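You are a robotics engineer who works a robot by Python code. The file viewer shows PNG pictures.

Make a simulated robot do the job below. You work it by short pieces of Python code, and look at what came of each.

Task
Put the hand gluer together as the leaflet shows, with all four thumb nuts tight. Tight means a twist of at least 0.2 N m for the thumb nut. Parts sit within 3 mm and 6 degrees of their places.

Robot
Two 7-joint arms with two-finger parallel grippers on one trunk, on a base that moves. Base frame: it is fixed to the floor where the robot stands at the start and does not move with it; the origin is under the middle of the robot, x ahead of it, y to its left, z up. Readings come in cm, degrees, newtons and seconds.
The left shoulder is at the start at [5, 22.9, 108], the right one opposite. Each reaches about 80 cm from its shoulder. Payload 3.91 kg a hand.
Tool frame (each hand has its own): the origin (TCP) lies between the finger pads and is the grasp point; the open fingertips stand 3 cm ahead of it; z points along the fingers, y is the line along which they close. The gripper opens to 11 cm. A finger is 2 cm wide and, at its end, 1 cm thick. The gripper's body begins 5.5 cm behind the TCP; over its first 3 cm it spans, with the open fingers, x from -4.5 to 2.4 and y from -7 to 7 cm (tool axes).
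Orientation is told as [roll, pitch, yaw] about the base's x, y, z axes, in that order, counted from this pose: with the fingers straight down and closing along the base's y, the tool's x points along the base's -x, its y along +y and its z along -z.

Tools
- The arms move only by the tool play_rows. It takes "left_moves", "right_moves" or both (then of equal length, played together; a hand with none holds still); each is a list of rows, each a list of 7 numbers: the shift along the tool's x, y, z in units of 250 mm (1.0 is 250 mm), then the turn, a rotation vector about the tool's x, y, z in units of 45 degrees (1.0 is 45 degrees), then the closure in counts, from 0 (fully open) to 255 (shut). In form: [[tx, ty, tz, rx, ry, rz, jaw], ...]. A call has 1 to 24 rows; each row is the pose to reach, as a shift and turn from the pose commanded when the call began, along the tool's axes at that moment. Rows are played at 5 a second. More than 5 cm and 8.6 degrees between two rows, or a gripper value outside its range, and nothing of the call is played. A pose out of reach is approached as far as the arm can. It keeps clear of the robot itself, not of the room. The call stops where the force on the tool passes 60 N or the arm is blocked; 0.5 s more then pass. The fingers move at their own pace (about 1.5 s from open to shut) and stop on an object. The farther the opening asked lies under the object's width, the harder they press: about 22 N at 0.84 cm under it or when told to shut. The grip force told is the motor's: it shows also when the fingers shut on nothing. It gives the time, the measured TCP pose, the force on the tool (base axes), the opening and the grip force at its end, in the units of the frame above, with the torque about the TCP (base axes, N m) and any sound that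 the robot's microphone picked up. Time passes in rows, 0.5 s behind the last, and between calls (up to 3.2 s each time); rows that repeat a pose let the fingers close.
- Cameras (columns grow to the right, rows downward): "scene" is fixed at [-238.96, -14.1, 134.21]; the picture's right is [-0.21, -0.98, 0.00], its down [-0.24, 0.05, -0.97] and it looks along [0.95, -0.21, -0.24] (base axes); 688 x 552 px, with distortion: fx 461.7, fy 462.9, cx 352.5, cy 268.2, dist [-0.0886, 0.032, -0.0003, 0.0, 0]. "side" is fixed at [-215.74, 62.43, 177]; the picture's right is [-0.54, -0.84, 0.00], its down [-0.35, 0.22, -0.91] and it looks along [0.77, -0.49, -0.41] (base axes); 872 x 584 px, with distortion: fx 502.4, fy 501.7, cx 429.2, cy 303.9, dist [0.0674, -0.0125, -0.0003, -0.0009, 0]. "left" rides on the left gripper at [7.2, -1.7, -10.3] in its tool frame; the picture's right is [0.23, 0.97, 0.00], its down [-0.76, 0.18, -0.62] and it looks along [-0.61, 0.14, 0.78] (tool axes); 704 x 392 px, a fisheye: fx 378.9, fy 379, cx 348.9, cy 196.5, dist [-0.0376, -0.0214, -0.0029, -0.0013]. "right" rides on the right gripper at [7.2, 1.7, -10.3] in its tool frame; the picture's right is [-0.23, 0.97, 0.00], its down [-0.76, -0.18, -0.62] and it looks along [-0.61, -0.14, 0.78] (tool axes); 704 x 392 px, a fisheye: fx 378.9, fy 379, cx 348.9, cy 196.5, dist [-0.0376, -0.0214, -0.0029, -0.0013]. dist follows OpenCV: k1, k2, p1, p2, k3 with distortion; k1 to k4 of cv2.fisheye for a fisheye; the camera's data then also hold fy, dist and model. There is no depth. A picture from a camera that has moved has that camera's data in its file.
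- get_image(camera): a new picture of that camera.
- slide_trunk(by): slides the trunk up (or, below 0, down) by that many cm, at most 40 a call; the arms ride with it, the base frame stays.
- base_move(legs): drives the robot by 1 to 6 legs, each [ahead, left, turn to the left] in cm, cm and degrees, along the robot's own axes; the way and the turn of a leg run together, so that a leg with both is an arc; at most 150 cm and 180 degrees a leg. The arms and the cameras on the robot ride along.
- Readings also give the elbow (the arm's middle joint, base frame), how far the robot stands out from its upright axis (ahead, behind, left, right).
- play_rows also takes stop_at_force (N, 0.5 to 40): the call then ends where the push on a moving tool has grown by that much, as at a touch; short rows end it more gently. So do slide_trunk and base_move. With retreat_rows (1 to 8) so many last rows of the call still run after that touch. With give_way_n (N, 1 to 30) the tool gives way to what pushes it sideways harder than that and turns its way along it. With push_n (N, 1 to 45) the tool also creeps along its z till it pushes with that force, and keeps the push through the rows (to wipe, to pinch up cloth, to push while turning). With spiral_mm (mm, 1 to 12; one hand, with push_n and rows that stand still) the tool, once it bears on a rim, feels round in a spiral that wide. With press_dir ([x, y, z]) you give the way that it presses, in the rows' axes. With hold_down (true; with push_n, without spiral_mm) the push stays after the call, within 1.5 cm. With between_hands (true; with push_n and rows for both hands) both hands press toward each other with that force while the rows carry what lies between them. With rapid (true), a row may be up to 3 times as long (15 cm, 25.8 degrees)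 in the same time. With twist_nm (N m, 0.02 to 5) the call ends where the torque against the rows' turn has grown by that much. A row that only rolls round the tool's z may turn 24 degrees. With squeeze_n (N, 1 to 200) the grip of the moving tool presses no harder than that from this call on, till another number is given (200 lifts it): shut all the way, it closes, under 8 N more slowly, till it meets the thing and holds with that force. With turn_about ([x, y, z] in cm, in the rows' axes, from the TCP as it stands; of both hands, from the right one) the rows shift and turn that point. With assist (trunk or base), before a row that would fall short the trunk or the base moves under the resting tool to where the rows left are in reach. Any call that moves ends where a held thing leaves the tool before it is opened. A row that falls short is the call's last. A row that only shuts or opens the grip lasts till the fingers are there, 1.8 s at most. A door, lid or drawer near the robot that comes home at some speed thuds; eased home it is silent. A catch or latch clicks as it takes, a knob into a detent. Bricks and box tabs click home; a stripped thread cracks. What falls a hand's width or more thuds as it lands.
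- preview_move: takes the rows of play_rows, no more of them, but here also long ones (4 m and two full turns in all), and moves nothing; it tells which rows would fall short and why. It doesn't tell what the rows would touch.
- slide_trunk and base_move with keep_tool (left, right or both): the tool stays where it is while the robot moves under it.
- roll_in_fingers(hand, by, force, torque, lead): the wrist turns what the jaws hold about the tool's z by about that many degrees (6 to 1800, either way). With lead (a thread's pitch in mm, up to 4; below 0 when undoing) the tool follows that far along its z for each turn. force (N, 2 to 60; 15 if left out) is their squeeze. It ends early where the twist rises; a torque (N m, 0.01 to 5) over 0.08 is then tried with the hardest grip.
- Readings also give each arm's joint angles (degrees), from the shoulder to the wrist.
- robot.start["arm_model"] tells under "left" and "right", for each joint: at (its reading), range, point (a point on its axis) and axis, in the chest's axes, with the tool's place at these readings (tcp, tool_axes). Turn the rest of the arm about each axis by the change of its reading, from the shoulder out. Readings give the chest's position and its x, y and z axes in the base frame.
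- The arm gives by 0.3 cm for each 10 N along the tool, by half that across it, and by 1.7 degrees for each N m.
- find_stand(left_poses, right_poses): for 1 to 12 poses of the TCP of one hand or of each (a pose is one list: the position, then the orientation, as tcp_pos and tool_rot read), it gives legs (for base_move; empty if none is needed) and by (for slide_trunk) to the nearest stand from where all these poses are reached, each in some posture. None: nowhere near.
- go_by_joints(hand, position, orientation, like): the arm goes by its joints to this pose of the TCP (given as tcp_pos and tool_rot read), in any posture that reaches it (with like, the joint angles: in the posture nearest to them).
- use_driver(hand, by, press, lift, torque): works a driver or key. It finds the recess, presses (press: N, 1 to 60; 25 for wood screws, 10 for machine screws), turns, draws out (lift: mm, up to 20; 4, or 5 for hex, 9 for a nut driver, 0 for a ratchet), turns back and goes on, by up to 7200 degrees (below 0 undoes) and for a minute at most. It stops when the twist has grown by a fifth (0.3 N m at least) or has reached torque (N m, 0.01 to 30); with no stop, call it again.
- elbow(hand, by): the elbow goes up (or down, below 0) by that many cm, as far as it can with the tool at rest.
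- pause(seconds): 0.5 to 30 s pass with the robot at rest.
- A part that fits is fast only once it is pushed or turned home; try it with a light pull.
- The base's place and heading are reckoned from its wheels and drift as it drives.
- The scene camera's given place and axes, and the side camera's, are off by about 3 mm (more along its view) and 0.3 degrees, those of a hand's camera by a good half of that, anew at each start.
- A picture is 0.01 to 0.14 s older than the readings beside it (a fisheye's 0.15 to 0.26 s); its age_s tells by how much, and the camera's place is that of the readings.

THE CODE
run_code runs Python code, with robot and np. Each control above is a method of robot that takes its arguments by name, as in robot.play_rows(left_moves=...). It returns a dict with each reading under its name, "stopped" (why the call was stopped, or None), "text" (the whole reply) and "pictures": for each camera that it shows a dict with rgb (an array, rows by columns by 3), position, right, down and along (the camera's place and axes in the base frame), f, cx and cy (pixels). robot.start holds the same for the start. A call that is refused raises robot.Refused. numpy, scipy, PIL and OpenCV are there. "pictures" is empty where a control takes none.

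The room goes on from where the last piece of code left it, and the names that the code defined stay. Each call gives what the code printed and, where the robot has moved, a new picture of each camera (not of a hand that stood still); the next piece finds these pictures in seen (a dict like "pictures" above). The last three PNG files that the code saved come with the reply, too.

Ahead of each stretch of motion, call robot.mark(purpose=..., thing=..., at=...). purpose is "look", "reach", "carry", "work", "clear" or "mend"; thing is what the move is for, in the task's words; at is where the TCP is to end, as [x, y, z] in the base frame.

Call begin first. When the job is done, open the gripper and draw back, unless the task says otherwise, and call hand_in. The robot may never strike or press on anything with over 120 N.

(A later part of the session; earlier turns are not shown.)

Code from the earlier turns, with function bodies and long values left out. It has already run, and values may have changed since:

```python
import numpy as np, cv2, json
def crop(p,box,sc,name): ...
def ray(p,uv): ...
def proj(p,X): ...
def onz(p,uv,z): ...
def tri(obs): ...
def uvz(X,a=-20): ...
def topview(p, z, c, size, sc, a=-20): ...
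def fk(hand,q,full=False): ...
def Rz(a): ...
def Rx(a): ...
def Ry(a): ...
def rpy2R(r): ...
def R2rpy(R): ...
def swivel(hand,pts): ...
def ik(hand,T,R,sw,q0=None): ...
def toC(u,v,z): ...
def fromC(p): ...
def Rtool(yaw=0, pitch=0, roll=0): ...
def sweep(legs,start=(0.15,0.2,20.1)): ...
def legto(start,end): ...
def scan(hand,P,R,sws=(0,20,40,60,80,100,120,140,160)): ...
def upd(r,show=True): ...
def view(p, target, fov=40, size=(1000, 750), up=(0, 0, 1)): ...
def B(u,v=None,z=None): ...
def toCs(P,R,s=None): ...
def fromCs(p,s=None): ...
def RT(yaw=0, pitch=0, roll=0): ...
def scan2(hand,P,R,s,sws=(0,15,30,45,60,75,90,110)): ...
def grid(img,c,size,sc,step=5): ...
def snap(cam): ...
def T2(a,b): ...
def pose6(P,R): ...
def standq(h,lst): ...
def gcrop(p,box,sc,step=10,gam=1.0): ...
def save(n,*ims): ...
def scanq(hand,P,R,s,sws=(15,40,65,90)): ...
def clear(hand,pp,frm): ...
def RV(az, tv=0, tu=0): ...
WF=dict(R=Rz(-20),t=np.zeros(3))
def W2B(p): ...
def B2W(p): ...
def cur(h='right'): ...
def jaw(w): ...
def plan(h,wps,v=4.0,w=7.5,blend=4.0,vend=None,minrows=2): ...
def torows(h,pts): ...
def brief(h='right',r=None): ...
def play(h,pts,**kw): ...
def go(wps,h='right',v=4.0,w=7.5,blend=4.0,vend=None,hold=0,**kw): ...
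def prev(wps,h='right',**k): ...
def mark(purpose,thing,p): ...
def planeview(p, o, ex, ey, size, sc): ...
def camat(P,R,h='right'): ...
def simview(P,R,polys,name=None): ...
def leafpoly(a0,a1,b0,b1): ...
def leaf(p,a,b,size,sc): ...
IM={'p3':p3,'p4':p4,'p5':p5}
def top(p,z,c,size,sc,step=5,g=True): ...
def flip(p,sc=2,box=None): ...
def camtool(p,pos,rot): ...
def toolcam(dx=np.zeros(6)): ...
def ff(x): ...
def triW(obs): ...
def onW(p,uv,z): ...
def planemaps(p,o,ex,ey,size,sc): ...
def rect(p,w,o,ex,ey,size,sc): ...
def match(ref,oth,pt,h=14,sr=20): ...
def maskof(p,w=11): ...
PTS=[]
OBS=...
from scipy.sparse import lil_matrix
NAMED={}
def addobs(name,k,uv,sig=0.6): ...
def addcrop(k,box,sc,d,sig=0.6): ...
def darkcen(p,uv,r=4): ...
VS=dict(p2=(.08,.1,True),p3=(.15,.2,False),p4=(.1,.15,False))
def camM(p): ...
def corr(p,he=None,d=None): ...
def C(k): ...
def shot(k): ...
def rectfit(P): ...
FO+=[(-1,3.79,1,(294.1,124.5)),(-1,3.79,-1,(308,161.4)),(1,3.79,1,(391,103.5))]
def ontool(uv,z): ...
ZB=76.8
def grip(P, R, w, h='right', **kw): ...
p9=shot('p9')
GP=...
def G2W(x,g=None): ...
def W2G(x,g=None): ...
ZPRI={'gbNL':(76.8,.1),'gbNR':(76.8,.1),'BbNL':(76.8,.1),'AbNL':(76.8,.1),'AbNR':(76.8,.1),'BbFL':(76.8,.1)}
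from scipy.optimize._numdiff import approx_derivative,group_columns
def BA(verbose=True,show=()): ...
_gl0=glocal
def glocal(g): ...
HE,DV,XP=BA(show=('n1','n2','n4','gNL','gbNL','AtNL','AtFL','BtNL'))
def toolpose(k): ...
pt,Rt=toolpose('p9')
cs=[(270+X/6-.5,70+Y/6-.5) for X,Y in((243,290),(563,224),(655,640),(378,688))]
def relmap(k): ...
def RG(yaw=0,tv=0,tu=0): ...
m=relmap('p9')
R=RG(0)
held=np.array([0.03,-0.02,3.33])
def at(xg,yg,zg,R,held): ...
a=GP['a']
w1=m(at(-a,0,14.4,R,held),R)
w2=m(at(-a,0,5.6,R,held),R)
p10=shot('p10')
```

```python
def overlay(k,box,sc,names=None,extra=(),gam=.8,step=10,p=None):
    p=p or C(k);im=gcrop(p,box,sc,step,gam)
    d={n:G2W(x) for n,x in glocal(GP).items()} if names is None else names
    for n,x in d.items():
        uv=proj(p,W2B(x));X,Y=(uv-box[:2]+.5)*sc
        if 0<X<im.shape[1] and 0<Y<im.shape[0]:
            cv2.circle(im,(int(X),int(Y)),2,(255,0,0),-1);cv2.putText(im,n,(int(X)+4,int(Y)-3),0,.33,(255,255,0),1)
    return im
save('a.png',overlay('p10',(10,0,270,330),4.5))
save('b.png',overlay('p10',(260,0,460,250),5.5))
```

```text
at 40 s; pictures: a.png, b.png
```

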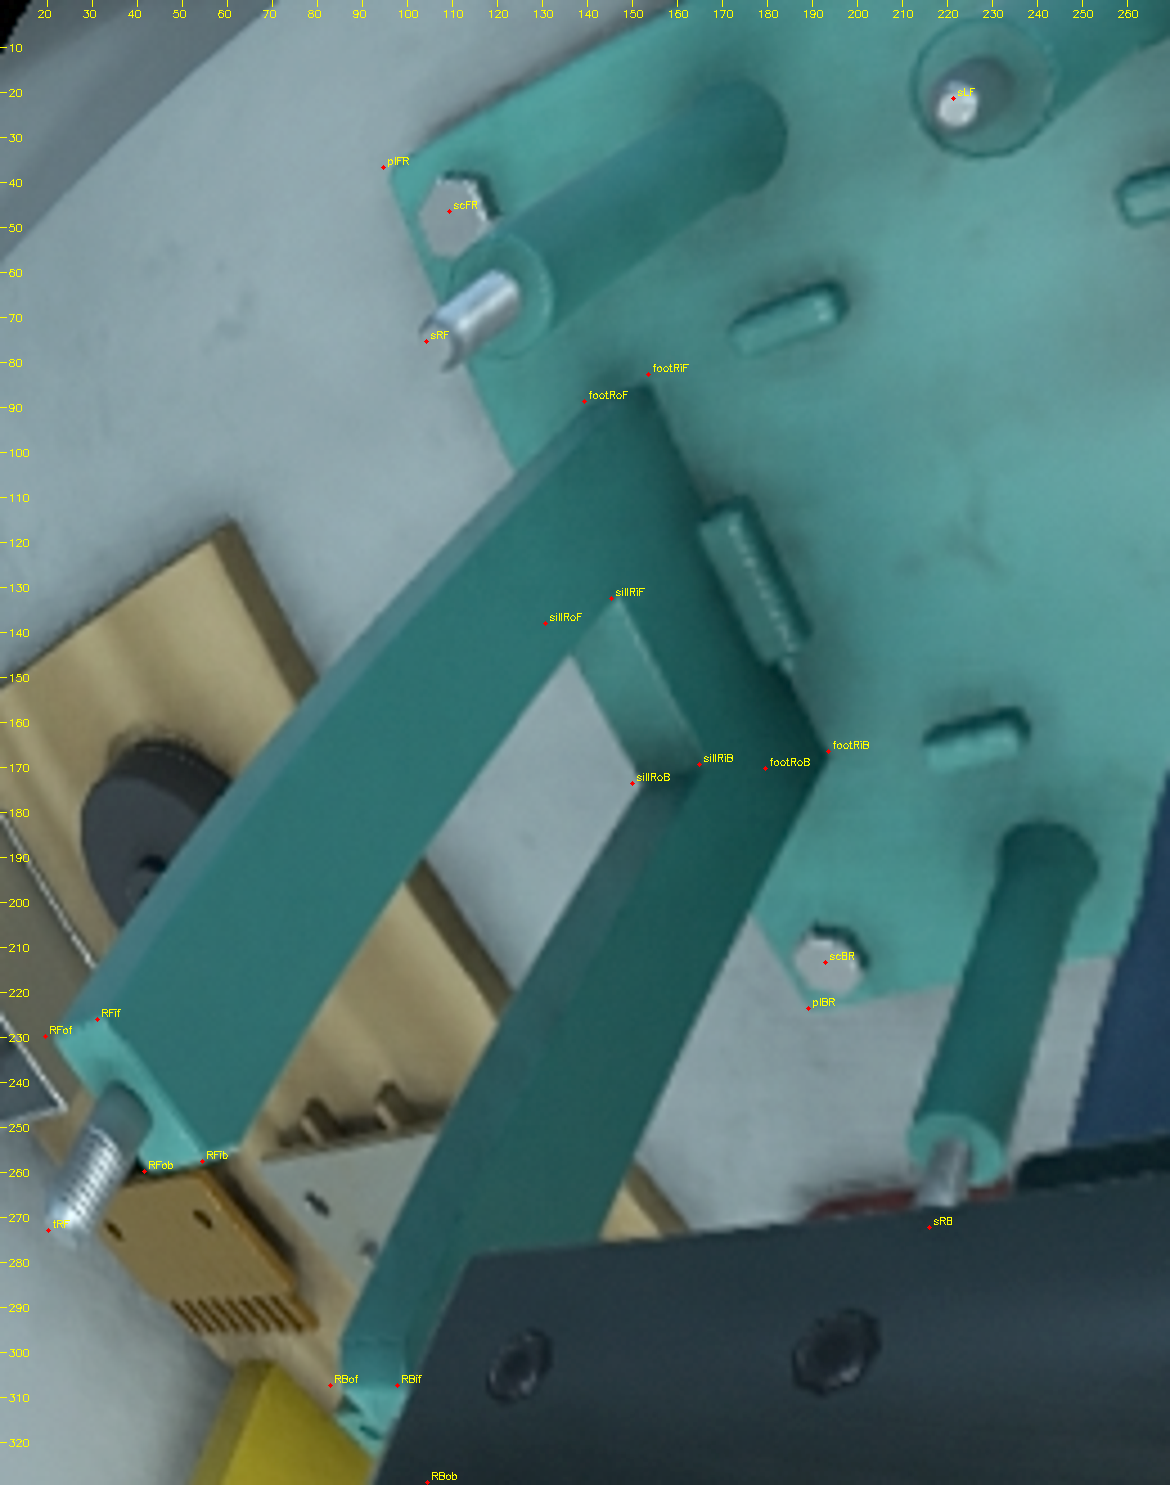

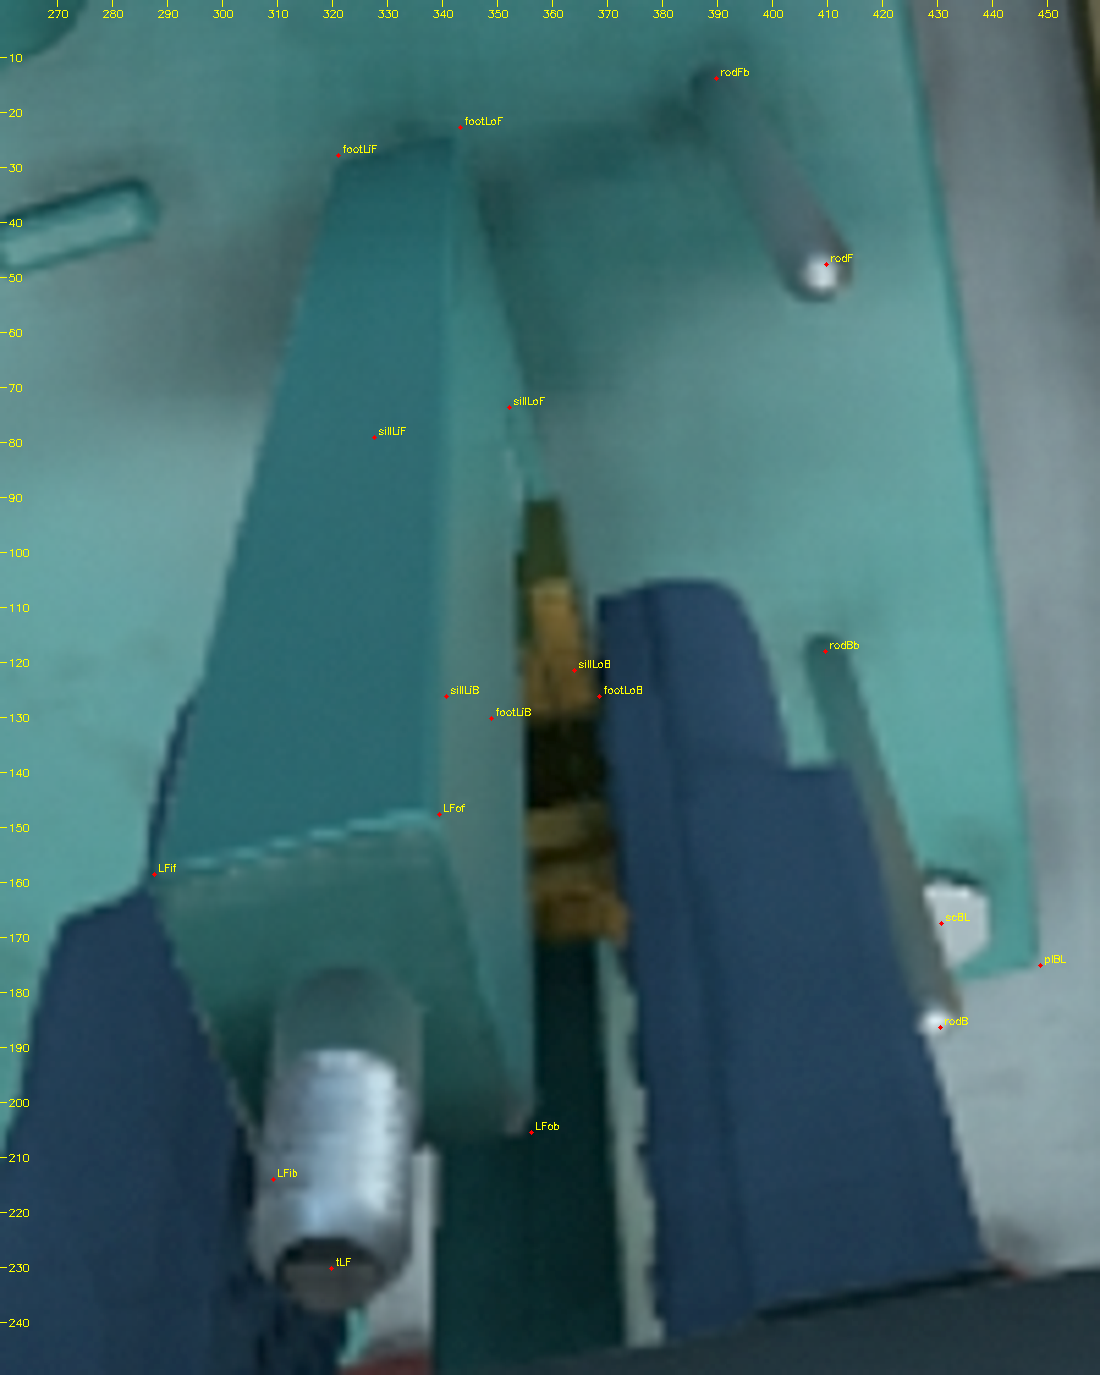

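```python
addcrop('p10',(10,0),4.5,dict(plFR=(388,172),scFR=(453,217),sRF=(436,345),sLF=(956,106),footRiF=(650,383),sillRiF=(617,597),sillRiB=(699,768),sillRoB=(638,785),footRiB=(829,755),scBR=(828,963),plBR=(812,1009),RFof=(55,1040),RFif=(106,1022),RFob=(148,1175),tRF=(57,1230)),.7)
addcrop('p10',(260,0),5.5,dict(footLiF=(338,163),footLoF=(456,135),rodF=(822,272),LFif=(153,876),LFof=(438,812),tLF=(327,1274),rodB=(936,1022),plBL=(1040,967),rodBb=(829,652)),.7)
NAMED.pop('RFib');VS['p10']=(.1,.12,False)
HE,DV,XP=BA()
pt,Rt=toolpose('p10');print('tool by picture',pt,R2rpy(Rz(-90)@Rt),'reading',cur()[0],'held in G',W2G(pt+Rt@held))
def cuv(box,sc,X,Y): return (box[0]+X/sc-.5,box[1]+Y/sc-.5)
cB=rectfit([onW(C('p7'),cuv((465,0),6,*q),78.13) for q in((425,518),(585,710),(275,1008),(98,862))]);print(cB)
yawB=(2*cB[1]+cB[2])/3-90
def release(w,h='right',n=2,**kw):
    p,R=cur(h);return play(h,[(p,R,jaw(w))]*n,**kw)
mark('clear','bearing',cur()[0]+[0,0,9])
release(2.9,n=3)
p,R=cur();GB=np.array([cB[0][0],cB[0][1],80.15])
mark('reach','bearing',GB)
wp=[(p+[0,0,11.5],R),((41,76,95),RT(-10),jaw(3.6)),(GB+[0,0,7],RT(yawB)),(GB+[0,0,2.2],None)]
go(wp,blend=2.5,hold=1)
p11=shot('p11')
```

```text
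he [ 0.09  0.08  0.   -0.11  0.06  0.16] +- [0.06 0.04 0.08 0.08 0.1  0.09] fing [-0.02  0.95  2.98 -0.    0.09]
{'u': 57.4, 'v': 70.27, 'z': 76.57, 'yaw': -1.24, 'a': 5.85, 't': 0.58, 'yi': 1.52, 'yo': 3.18, 'H': 12.6, 'sill': 2.9, 'hF': 14.17, 'hB': 13.56, 'sx': 2.72, 'sy': 5.84, 'sL': 6.62, 'sR': 7.09, 'rx': -8.89, 'ry': 3.13, 'rh': 6.52, 'px0': -10.86, 'px1': 8.13, 'py': 7.77, 'cx0': -9.69, 'cx1': 7.04, 'cy': 6.64, 'ch': 0.34, 'ys': 1.3} sd [0.07 0.09 0.17 0.13]
  p10 [-0.04 -0.02  0.06 -0.03  0.01 -0.05] rms 0.56 []
  p2 [-0.54 -0.37 -0.02 -0.03 -0.   -0.24] rms 0.33 []
  p3 [-0.17 -0.23  0.16  0.01 -0.08 -0.04] rms 0.46 [(None, [3.8, -1.1]), (None, [5.1, -1.0])]
  p4 [-0.09 -0.03  0.05 -0.03  0.02  0.03] rms 0.14 []
  p5 [-0.01  0.16 -0.04  0.23 -0.05 -0.01] rms 0.63 []
  p6 [-0.02 -0.05  0.02 -0.04  0.05  0.03] rms 0.24 []
  p7 [-0.05  0.09 -0.08  0.02 -0.01  0.01] rms 0.32 []
  p9 [ 0.23 -0.08 -0.01 -0.02  0.03 -0.08] rms 0.70 []
tool by picture [51.52 70.41 85.72] [ 0.2   0.07 -1.31] reading [51.5  70.57 85.76] held in G [-5.88 -0.02  5.82]
(array([32.62, 79.71, 78.13]), np.float64(73.8), np.float64(73.3), np.float64(3.15), np.float64(1.99))
t 41.2 stop None | p [51.52 70.48 85.65] rpy [ 0.4  0.  -1.2] F [-0.6 -0.5 -0.1] M [ 0.01  0.04 -0.01] w 2.96 g 0.0
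   q [1.6, 77.9, -38.8, 111.1, 62.7, -61.4, 55.3] elbow [ 71.9  53.8 119.4] chest z 127.35
   >> right_mean force: [0.29, 0.61, 0.02]
   >> right joints allow a turn about the tool's z of: [180.0, -230.0]
t 44.1 stop None | p [32.58 79.83 82.19] rpy [ -0.3  -0.1 -16.4] F [-0.4 -0.4 -0.3] M [-0.   -0.02 -0.01] w 3.62 g 0.1
   q [29.7, 35.9, -45.8, 83.0, 45.4, -84.2, 68.5] elbow [ 55.   60.5 105.9] chest z 127.81
   >> right joints allow a turn about the tool's z of: [140.0, -250.0]
p11 cam in tool [  7.28   1.68 -10.51] rot [ 0.11 -0.03  0.12]
at 44 s; pictures: scene, right, side
```

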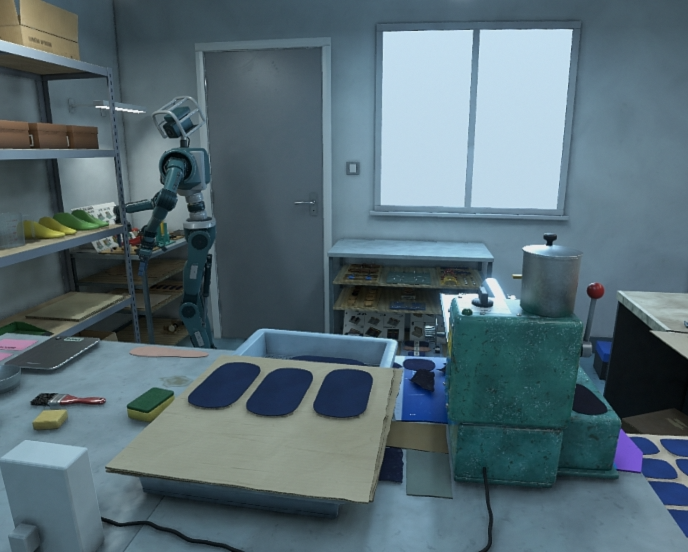

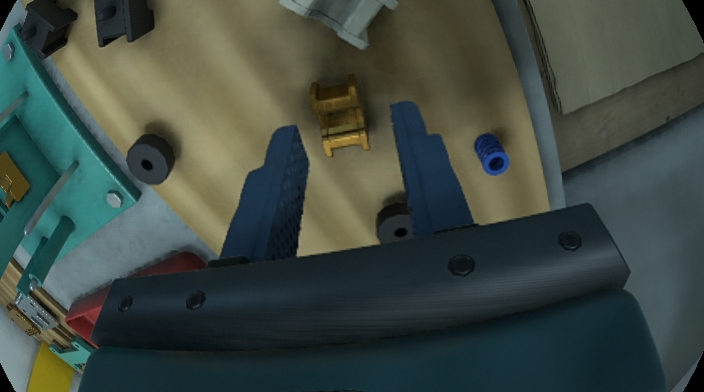

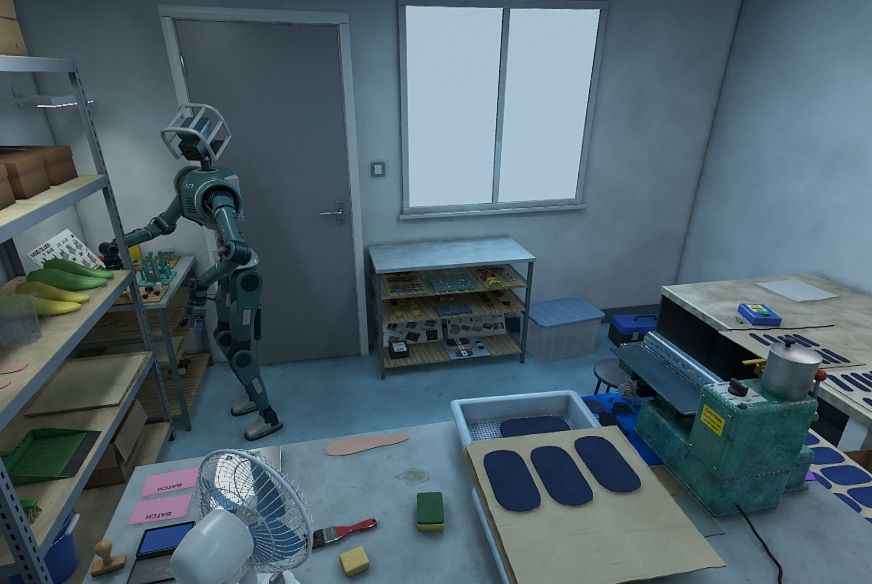

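```python
def boxedges(c,h,R=np.eye(3)):
    c=np.array(c,float);V=np.array([[i,j,k] for i in(-1,1) for j in(-1,1) for k in(-1,1)])*np.array(h,float)@R.T+c
    return [(V[a],V[b]) for a,b in((0,1),(2,3),(4,5),(6,7),(0,2),(1,3),(4,6),(5,7),(0,4),(1,5),(2,6),(3,7))]
def gbox(c,h): return boxedges(G2W(c),h,Rz(GP['yaw']))
def circ(c,r,ax=(0,0,1),n=24):
    ax=np.array(ax,float);ax/=np.linalg.norm(ax);e1=np.cross(ax,[.3,.5,.81]);e1/=np.linalg.norm(e1);e2=np.cross(ax,e1)
    P=[np.array(c,float)+r*(np.cos(t)*e1+np.sin(t)*e2) for t in np.linspace(0,2*np.pi,n+1)];return list(zip(P[:-1],P[1:]))
def draw(im,pf,edges,col=(255,0,0)):
    for a,b in edges:
        uv=pf(np.linspace(a,b,6))
        if np.abs(uv).max()<5000: cv2.polylines(im,[np.round(uv*4).astype(np.int32)],False,col,1,cv2.LINE_AA,2)
    return im
def wire(p,box,sc,edges,gam=.8,step=10,tool=False):
    im=gcrop(p,box,sc,step,gam)
    if tool: pf=lambda X:(proj(toolcam(HE),X)-box[:2]+.5)*sc
    else: pf=lambda X:(proj(p,X@WF['R'].T+WF['t'])-box[:2]+.5)*sc
    return draw(im,pf,edges)
def look(p,target,fov,edges=(),size=(700,600),up=(0,0,1),gam=.8):
    v=view(p,W2B(target),fov,size,WF['R']@np.array(up,float));im=np.ascontiguousarray((255*(v['rgb']/255.)**gam).astype(np.uint8))
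    return draw(im,lambda X:proj(v,X@WF['R'].T+WF['t']),edges),v
e=gbox((-GP['a'],0,GP['sill']+.675),(1,1.6,.675))
save('a.png',look(p11,G2W((-5.8,0,3.5)),22)[0],look(p11,G2W((-5.8,0,3.5)),22,e)[0])
pt,Rt=toolpose('p11');zt=pt[2]-78.15
save('b.png',wire(p11,(290,60,390,170),8,boxedges((0,0,zt+.675),(1.6,1,.675)),tool=True,step=5))
```

```text
at 44 s; pictures: a.png, b.png
```

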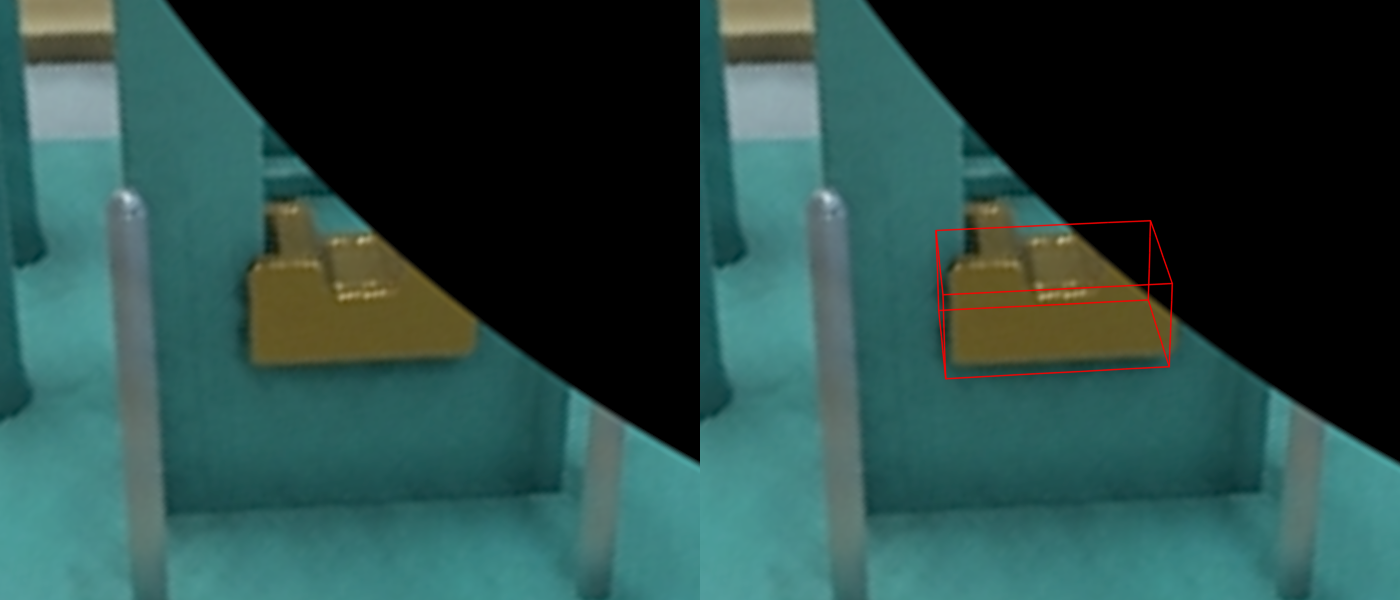

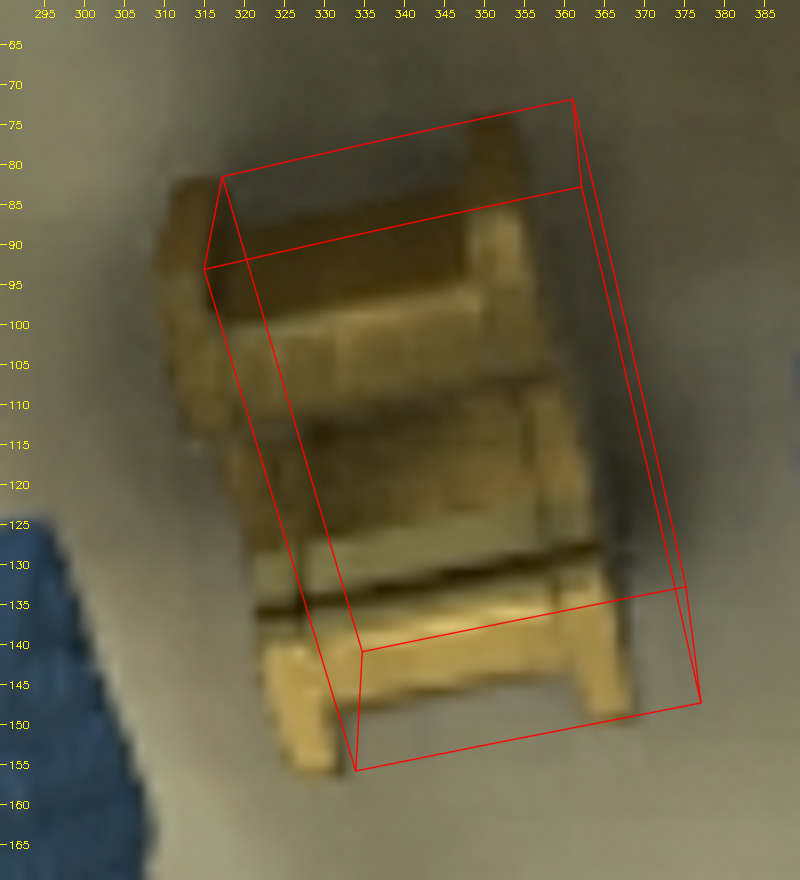

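```python
def vuv(k,v,X,Y,p=None):
    p=p or C(k);return proj(p,p['position']+50*ray(v,(X,Y)))
_,v=look(p11,G2W((-5.8,0,3.5)),22)
for n,q in dict(footLoB=(168,517),footLoF=(565,493),rodB=(127,197)).items(): addobs(n,'p11',vuv('p11',v,*q),.7)
brg=[vuv('p11',v,*q) for q in((252,365),(472,355),(250,265))]
for n,uv in(('n3',(147,164)),('n4',(400,233))):
    c_=darkcen(p11,uv);print(n,c_);addobs(n,'p11',c_,.6)
addobs('n3','p9',(480.7,98.8),.5);c_=darkcen(p10,(521,153));print(c_);addobs('n3','p10',c_,.5)
addcrop('p11',(290,60),8,dict(BtNL=(152,268),BtNR=(520,208),BbNL=(172,183),BtFL=(292,778),BtFR=(635,712)))
addcrop('p7',(465,0),6,dict(BtFL=(98,862),BtFR=(275,1008)),.8)
VS['p11']=(.1,.12,False)
HE,DV,XP=BA(show=('n3','n4','BtNL','BtNR','BtFL','BtFR','BbNL'))
def onplane(p,uv,o,n):
    d=WF['R'].T@ray(p,uv);c=B2W(p['position']);return c+d*((np.array(o)-c)@n)/(d@n)
ex=Rz(GP['yaw'])[:,0];ey=Rz(GP['yaw'])[:,1]
print('seat',[W2G(onplane(C('p11'),uv,G2W((-GP['a']-1,0,0)),ex)) for uv in brg])
cB=rectfit([onW(C('p11'),NAMED[n]['p11'][0],78.15) for n in('BtNL','BtNR','BtFR','BtFL')]);print(cB,toolpose('p11')[0],cur()[0])
```

```text
n3 [143.29 162.43]
code38:15: RuntimeWarning: invalid value encountered in divide
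  c=np.array([(w*xx).sum(),(w*yy).sum()])/w.sum();x,y=int(round(c[0])),int(round(c[1]))
Traceback (most recent call last):
  File "code50", line 8, in <module>
    c_=darkcen(p11,uv);print(n,c_);addobs(n,'p11',c_,.6)
  File "code38", line 15, in darkcen
    c=np.array([(w*xx).sum(),(w*yy).sum()])/w.sum();x,y=int(round(c[0])),int(round(c[1]))
                                                            ~~~~~^^^^^^
ValueError: cannot convert float NaN to integer
at 44 s; pictures: none, as the robot has not moved
```

```python
def darkcen(p,uv,r=8):
    g=cv2.GaussianBlur(cv2.cvtColor(p['rgb'],cv2.COLOR_RGB2GRAY).astype(float),(0,0),.6);x,y=int(round(uv[0])),int(round(uv[1]))
    for _ in range(3):
        yy,xx=np.mgrid[max(y-r,0):y+r+1,x-r:x+r+1];w=g[yy,xx];ins=np.hypot(xx-x,yy-y)<=r
        hi=np.percentile(w[ins],75);lo=w[ins].min();w=np.clip((hi-w)/(hi-lo)-.3,0,.4)*ins
        c=np.array([(w*xx).sum(),(w*yy).sum()])/w.sum();x,y=int(round(c[0])),int(round(c[1]))
    return c
for n,k,uv,r in(('n3','p11',(147,164),9),('n4','p11',(400,233),8),('n3','p10',(521,153),8),('n3','p9',(481,98),6),('n4','p9',(567,178),5),('n4','p6',(400,172),7)):
    c_=darkcen(IM[k],uv,r);print(n,k,c_);addobs(n,k,c_,.6)
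addcrop('p11',(290,60),8,dict(BtNL=(152,268),BtNR=(520,208),BbNL=(172,183),BtFL=(292,778),BtFR=(635,712)))
addcrop('p7',(465,0),6,dict(BtFL=(98,862),BtFR=(275,1008)),.8)
VS['p11']=(.1,.12,False)
HE,DV,XP=BA(show=('n3','n4','BtNL','BtNR','BtFL','BtFR','BbNL'))
def onplane(p,uv,o,n):
    d=WF['R'].T@ray(p,uv);c=B2W(p['position']);return c+d*((np.array(o)-c)@n)/(d@n)
ex=Rz(GP['yaw'])[:,0];ey=Rz(GP['yaw'])[:,1]
print('seat',[W2G(onplane(C('p11'),uv,G2W((-GP['a']-1,0,0)),ex)) for uv in brg])
cB=rectfit([onW(C('p11'),NAMED[n]['p11'][0],78.15) for n in('BtNL','BtNR','BtFR','BtFL')]);print(cB,toolpose('p11')[0],cur()[0])
```

```text
n3 p11 [146.5  164.49]
n4 p11 [400.4 232.1]
n3 p10 [520.98 152.81]
n3 p9 [480.64  98.82]
n4 p9 [566.84 178.89]
n4 p6 [400.22 172.6 ]
he [ 0.1   0.08  0.   -0.1   0.06  0.15] +- [0.06 0.03 0.08 0.08 0.09 0.08] fing [-0.01  0.95  2.99  0.    0.09]
{'u': 57.36, 'v': 70.21, 'z': 76.73, 'yaw': -1.23, 'a': 5.82, 't': 0.58, 'yi': 1.51, 'yo': 3.15, 'H': 12.54, 'sill': 2.89, 'hF': 14.1, 'hB': 13.49, 'sx': 2.71, 'sy': 5.81, 'sL': 6.58, 'sR': 7.06, 'rx': -8.84, 'ry': 3.12, 'rh': 6.5, 'px0': -10.8, 'px1': 8.09, 'py': 7.73, 'cx0': -9.63, 'cx1': 7.0, 'cy': 6.61, 'ch': 0.34, 'ys': 1.29} sd [0.06 0.08 0.1  0.12]
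  p10 [-0.03 -0.04  0.11 -0.03  0.02 -0.06] rms 0.56 []
  p11 [-0.04  0.06 -0.08  0.02  0.02  0.06] rms 0.84 [('footLoB', [2.2, 2.5])]
  p2 [-0.38 -0.29 -0.01 -0.03  0.01 -0.18] rms 0.33 []
  p3 [-0.12 -0.19  0.16  0.   -0.08 -0.06] rms 0.46 [(None, [3.8, -1.1]), (None, [5.1, -1.0])]
  p4 [-0.09 -0.06  0.05 -0.05  0.02  0.01] rms 0.14 []
  p5 [-0.01  0.18 -0.06  0.22 -0.06 -0.02] rms 0.63 []
  p6 [-0.01 -0.07  0.03 -0.03  0.02  0.05] rms 0.27 []
  p7 [-0.04  0.06 -0.08  0.02 -0.01  0.  ] rms 0.33 []
  p9 [ 0.24 -0.1  -0.01  0.    0.04 -0.09] rms 0.69 []
n3 [42.26 76.38 78.37] [0.06 0.08 0.09]
n4 [33.18 86.63 78.43] [0.06 0.1  0.1 ]
BtNL [33.19 77.83 78.19] [0.06 0.08 0.08]
BtNR [31.38 78.43 78.29] [0.06 0.08 0.08]
BtFL [34.15 80.81 78.34] [0.06 0.08 0.09]
BtFR [32.28 81.37 78.31] [0.06 0.08 0.09]
BbNL [33.26 77.85 76.79] [0.06 0.07 0.07]
seat [array([-6.82,  1.62,  2.82]), array([-6.82, -1.53,  2.8 ]), array([-6.82,  1.6 ,  4.42])]
(array([32.79, 79.67, 78.15]), np.float64(72.2), np.float64(71.7), np.float64(3.17), np.float64(1.95)) [32.48 79.82 82.19] [32.58 79.83 82.19]
at 44 s; pictures: none, as the robot has not moved
```

```python
cB=rectfit([onW(C('p11'),NAMED[n]['p11'][0],78.3) for n in('BtNL','BtNR','BtFR','BtFL')]);print(cB)
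m=relmap('p11');GB,RB=m([cB[0][0],cB[0][1],80.1],RT((2*cB[1]+cB[2])/3-90))
mark('reach','bearing',GB)
pts=plan('right',[(GB+[0,0,1],RB),(GB,RB)],v=1.0,blend=.5);j=jaw(1.1)
play('right',pts+[(GB,RB,j)]*2)
zg=cur()[0][2]
H=G2W((GP['a'],0,0));H[2]=94.6;mark('carry','bearing',(H[0],H[1],85.6))
wp=[(GB+[0,0,7],RT(-15)),((45,73,97),RT(-5)),((57,70.5,96),RG(0)),(H,RG(0))]
go(wp,v=3.5,vend=2,hold=1)
p12=shot('p12')
save('a.png',overlay('p12',(280,0,560,200),5))
```

```text
(array([32.75, 79.6 , 78.3 ]), np.float64(72.2), np.float64(71.7), np.float64(3.14), np.float64(1.93))
t 46.3 stop None | p [32.72 79.59 80.21] rpy [  0.2   0.1 -17.8] F [ 0.5 -0.2  0. ] M [ 0.01  0.   -0.02] w 1.93 g 17.0
   q [28.2, 35.1, -45.7, 80.2, 44.6, -80.9, 68.6] elbow [ 54.7  60.  105. ] chest z 127.81
   >> right_mean force: [0.11, 0.23, -0.01]
   >> right joints allow a turn about the tool's z of: [140.0, -250.0]
t 49.8 stop None | p [63.23 69.95 94.61] rpy [ 0.1 -0.1 -1.6] F [ 0.2 -0.2 -0.3] M [ 0.01 -0.01  0.  ] w 1.93 g 17.7
   q [3.8, 110.3, -51.9, 112.8, 94.6, -39.1, 33.3] elbow [ 71.6  52.2 136.8] chest z 127.51
   >> right joints allow a turn about the tool's z of: [140.0, -200.0]
p12 cam in tool [  7.32   1.67 -10.48] rot [0.11 0.05 0.04]
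at 50 s; pictures: scene, right, side, a.png
```

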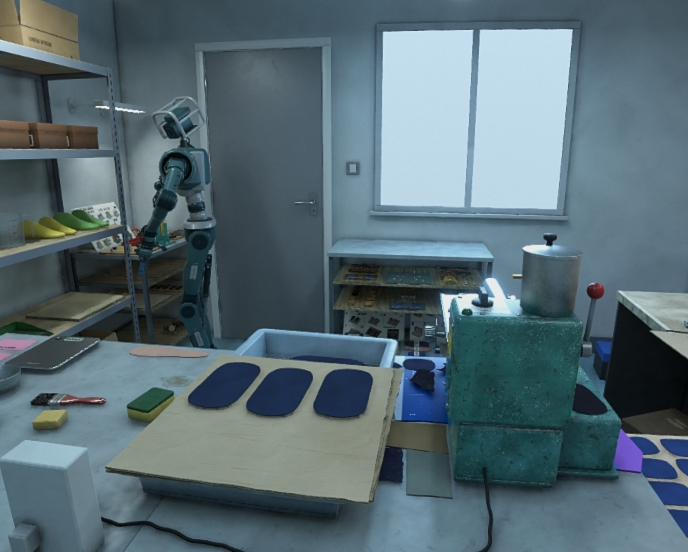

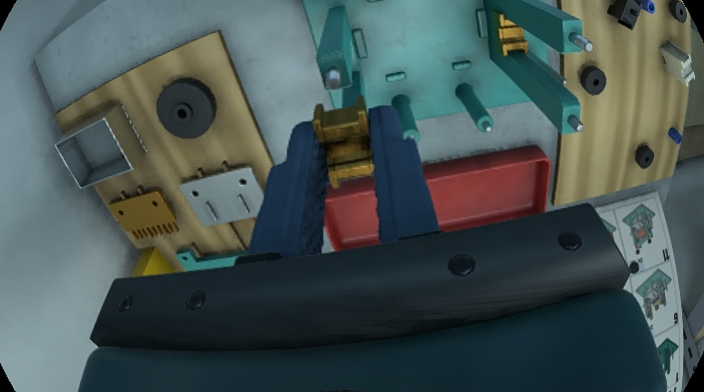

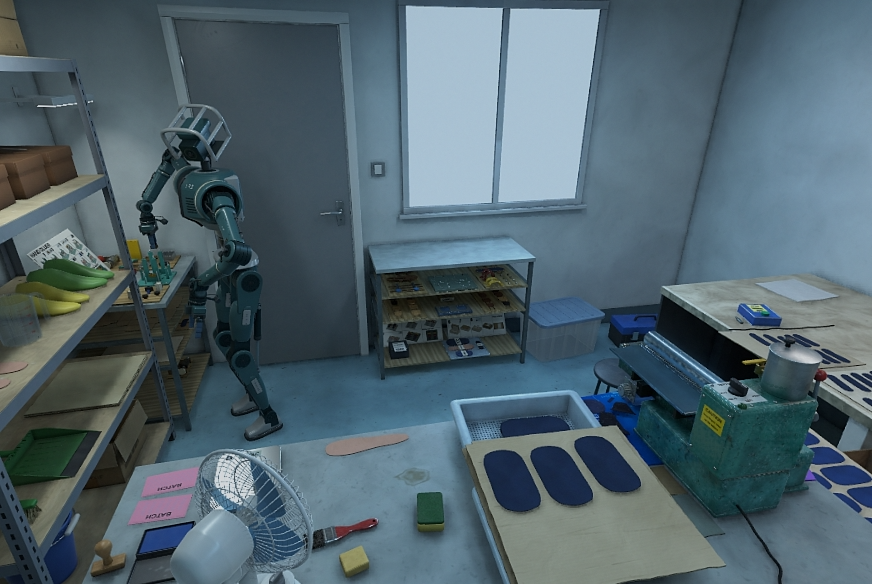

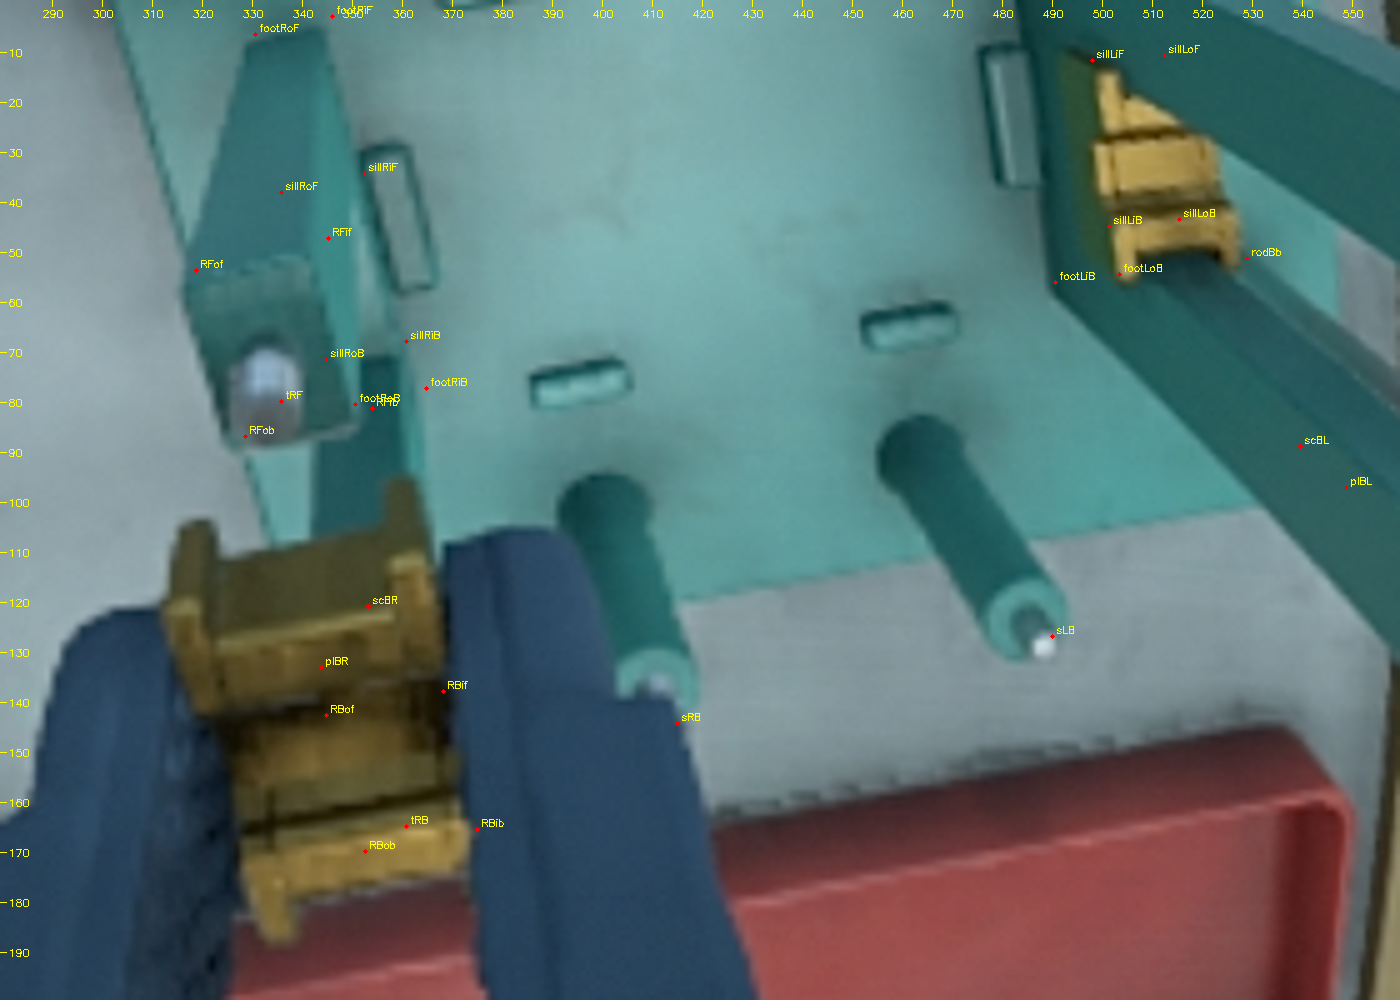

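```python
def brightcen(p,uv,r=4):
    q=dict(rgb=255-p['rgb']);return darkcen(q,uv,r)
addcrop('p12',(280,0),5,dict(RFof=(184,286),RFif=(312,255),RFob=(231,449),tRF=(268,412),footRoF=(248,43),footRiF=(327,25),sLB=(1043,646),footLiB=(1052,291)),.7)
addobs('n3','p12',darkcen(p12,(596,81),5),.6);addobs('n4','p12',darkcen(p12,(647,159),4),.6)
VS['p12']=(.12,.14,False)
HE,DV,XP=BA(verbose=False);print(DV['p12'])
pt,Rt=toolpose('p12');print('tool by picture',pt,R2rpy(Rz(-90)@Rt),'reading',cur()[0],'in G',W2G(pt))
zb=zg-ZB
print(zb,[ontool(cuv((280,0),5,*q),zb) for q in((182,522),(413,475))],[ontool(cuv((280,0),5,*q),zb-1.5) for q in((162,605),(272,945))])
save('a.png',overlay('p12',(290,0,400,110),7),overlay('p12',(520,0,610,150),6))
```

```text
[-0.12 -0.02  0.01 -0.04  0.02 -0.04]
tool by picture [63.11 69.78 94.65] [-0.01 -0.01 -1.68] reading [63.23 69.95 94.61] in G [ 5.72 -0.35 17.95]
3.4099999999999824 [array([ 1.42, -0.96,  3.41]), array([1.39, 0.93, 3.41])] [array([ 1.44, -0.99,  1.91]), array([-1.78, -0.98,  1.91])]
at 50 s; pictures: a.png
```

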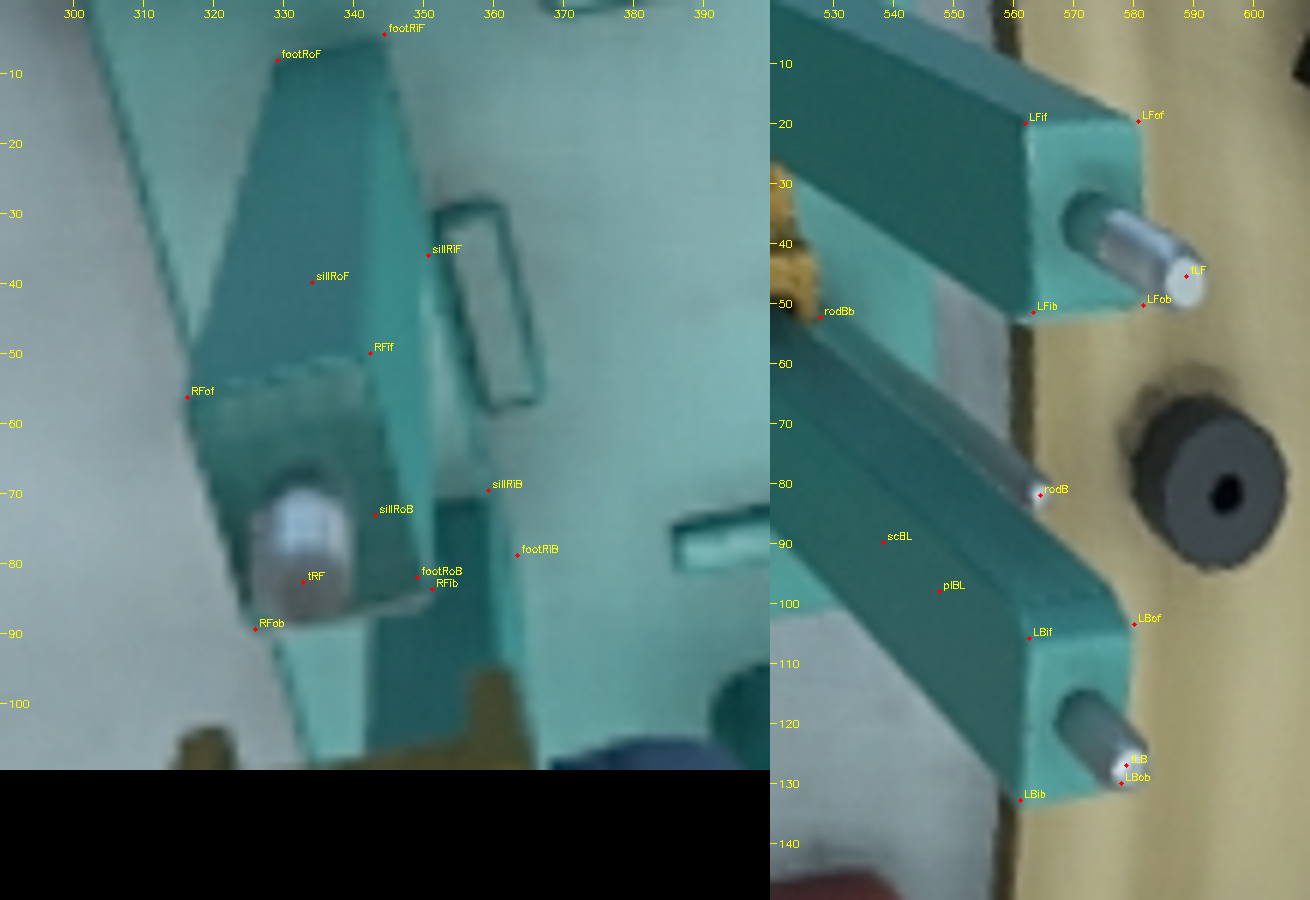

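```python
m=relmap('p12');R=RG(0);held=np.array([-0.18,-0.02,3.41]);a=GP['a']
w1=m(at(a,0,14.0,R,held),R);w2=m(at(a,0,5.5,R,held),R);print(w1[0],w2[0])
mark('carry','bearing',w2[0])
r=go([w1,w2],v=0.5,blend=0.3,stop_at_force=7)
p13=shot('p13')
if not r['stopped']:
    mark('clear','bearing',cur()[0]+[0,0,10]);release(2.9,n=3)
save('a.png',top(C('p12'),80.5,(84,74),(22,20),50,2))
save('b.png',top(C('p12'),76.8,(84,74),(22,20),50,2))
```

```text
[63.32 70.12 94.07] [63.32 70.12 85.57]
t 51.6 stop stopped in row 7 (right hand): the force on the tool changed by as much as was asked; the commanded pose now lies on the row's line, as far along as the tool got | p [63.44 70.11 92.75] rpy [ 0.1 -0.1 -1.1] F [ 0.6 -0.6  1.3] M [0.01 0.04 0.02] w 1.93 g 17.2
   q [2.5, 106.8, -51.4, 110.4, 91.7, -39.0, 33.9] elbow [ 72.1  53.3 134.7] chest z 127.51
   >> right joints allow a turn about the tool's z of: [190.0, -200.0]
   >> stopped in row 7 (right hand): the force on the tool changed by as much as was asked; the commanded pose now lies on the row's line, as far along as the tool got
p13 cam in tool [  7.24   1.64 -10.33] rot [0.16 0.03 0.22]
at 52 s; pictures: scene, right, side, a.png, b.png
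```

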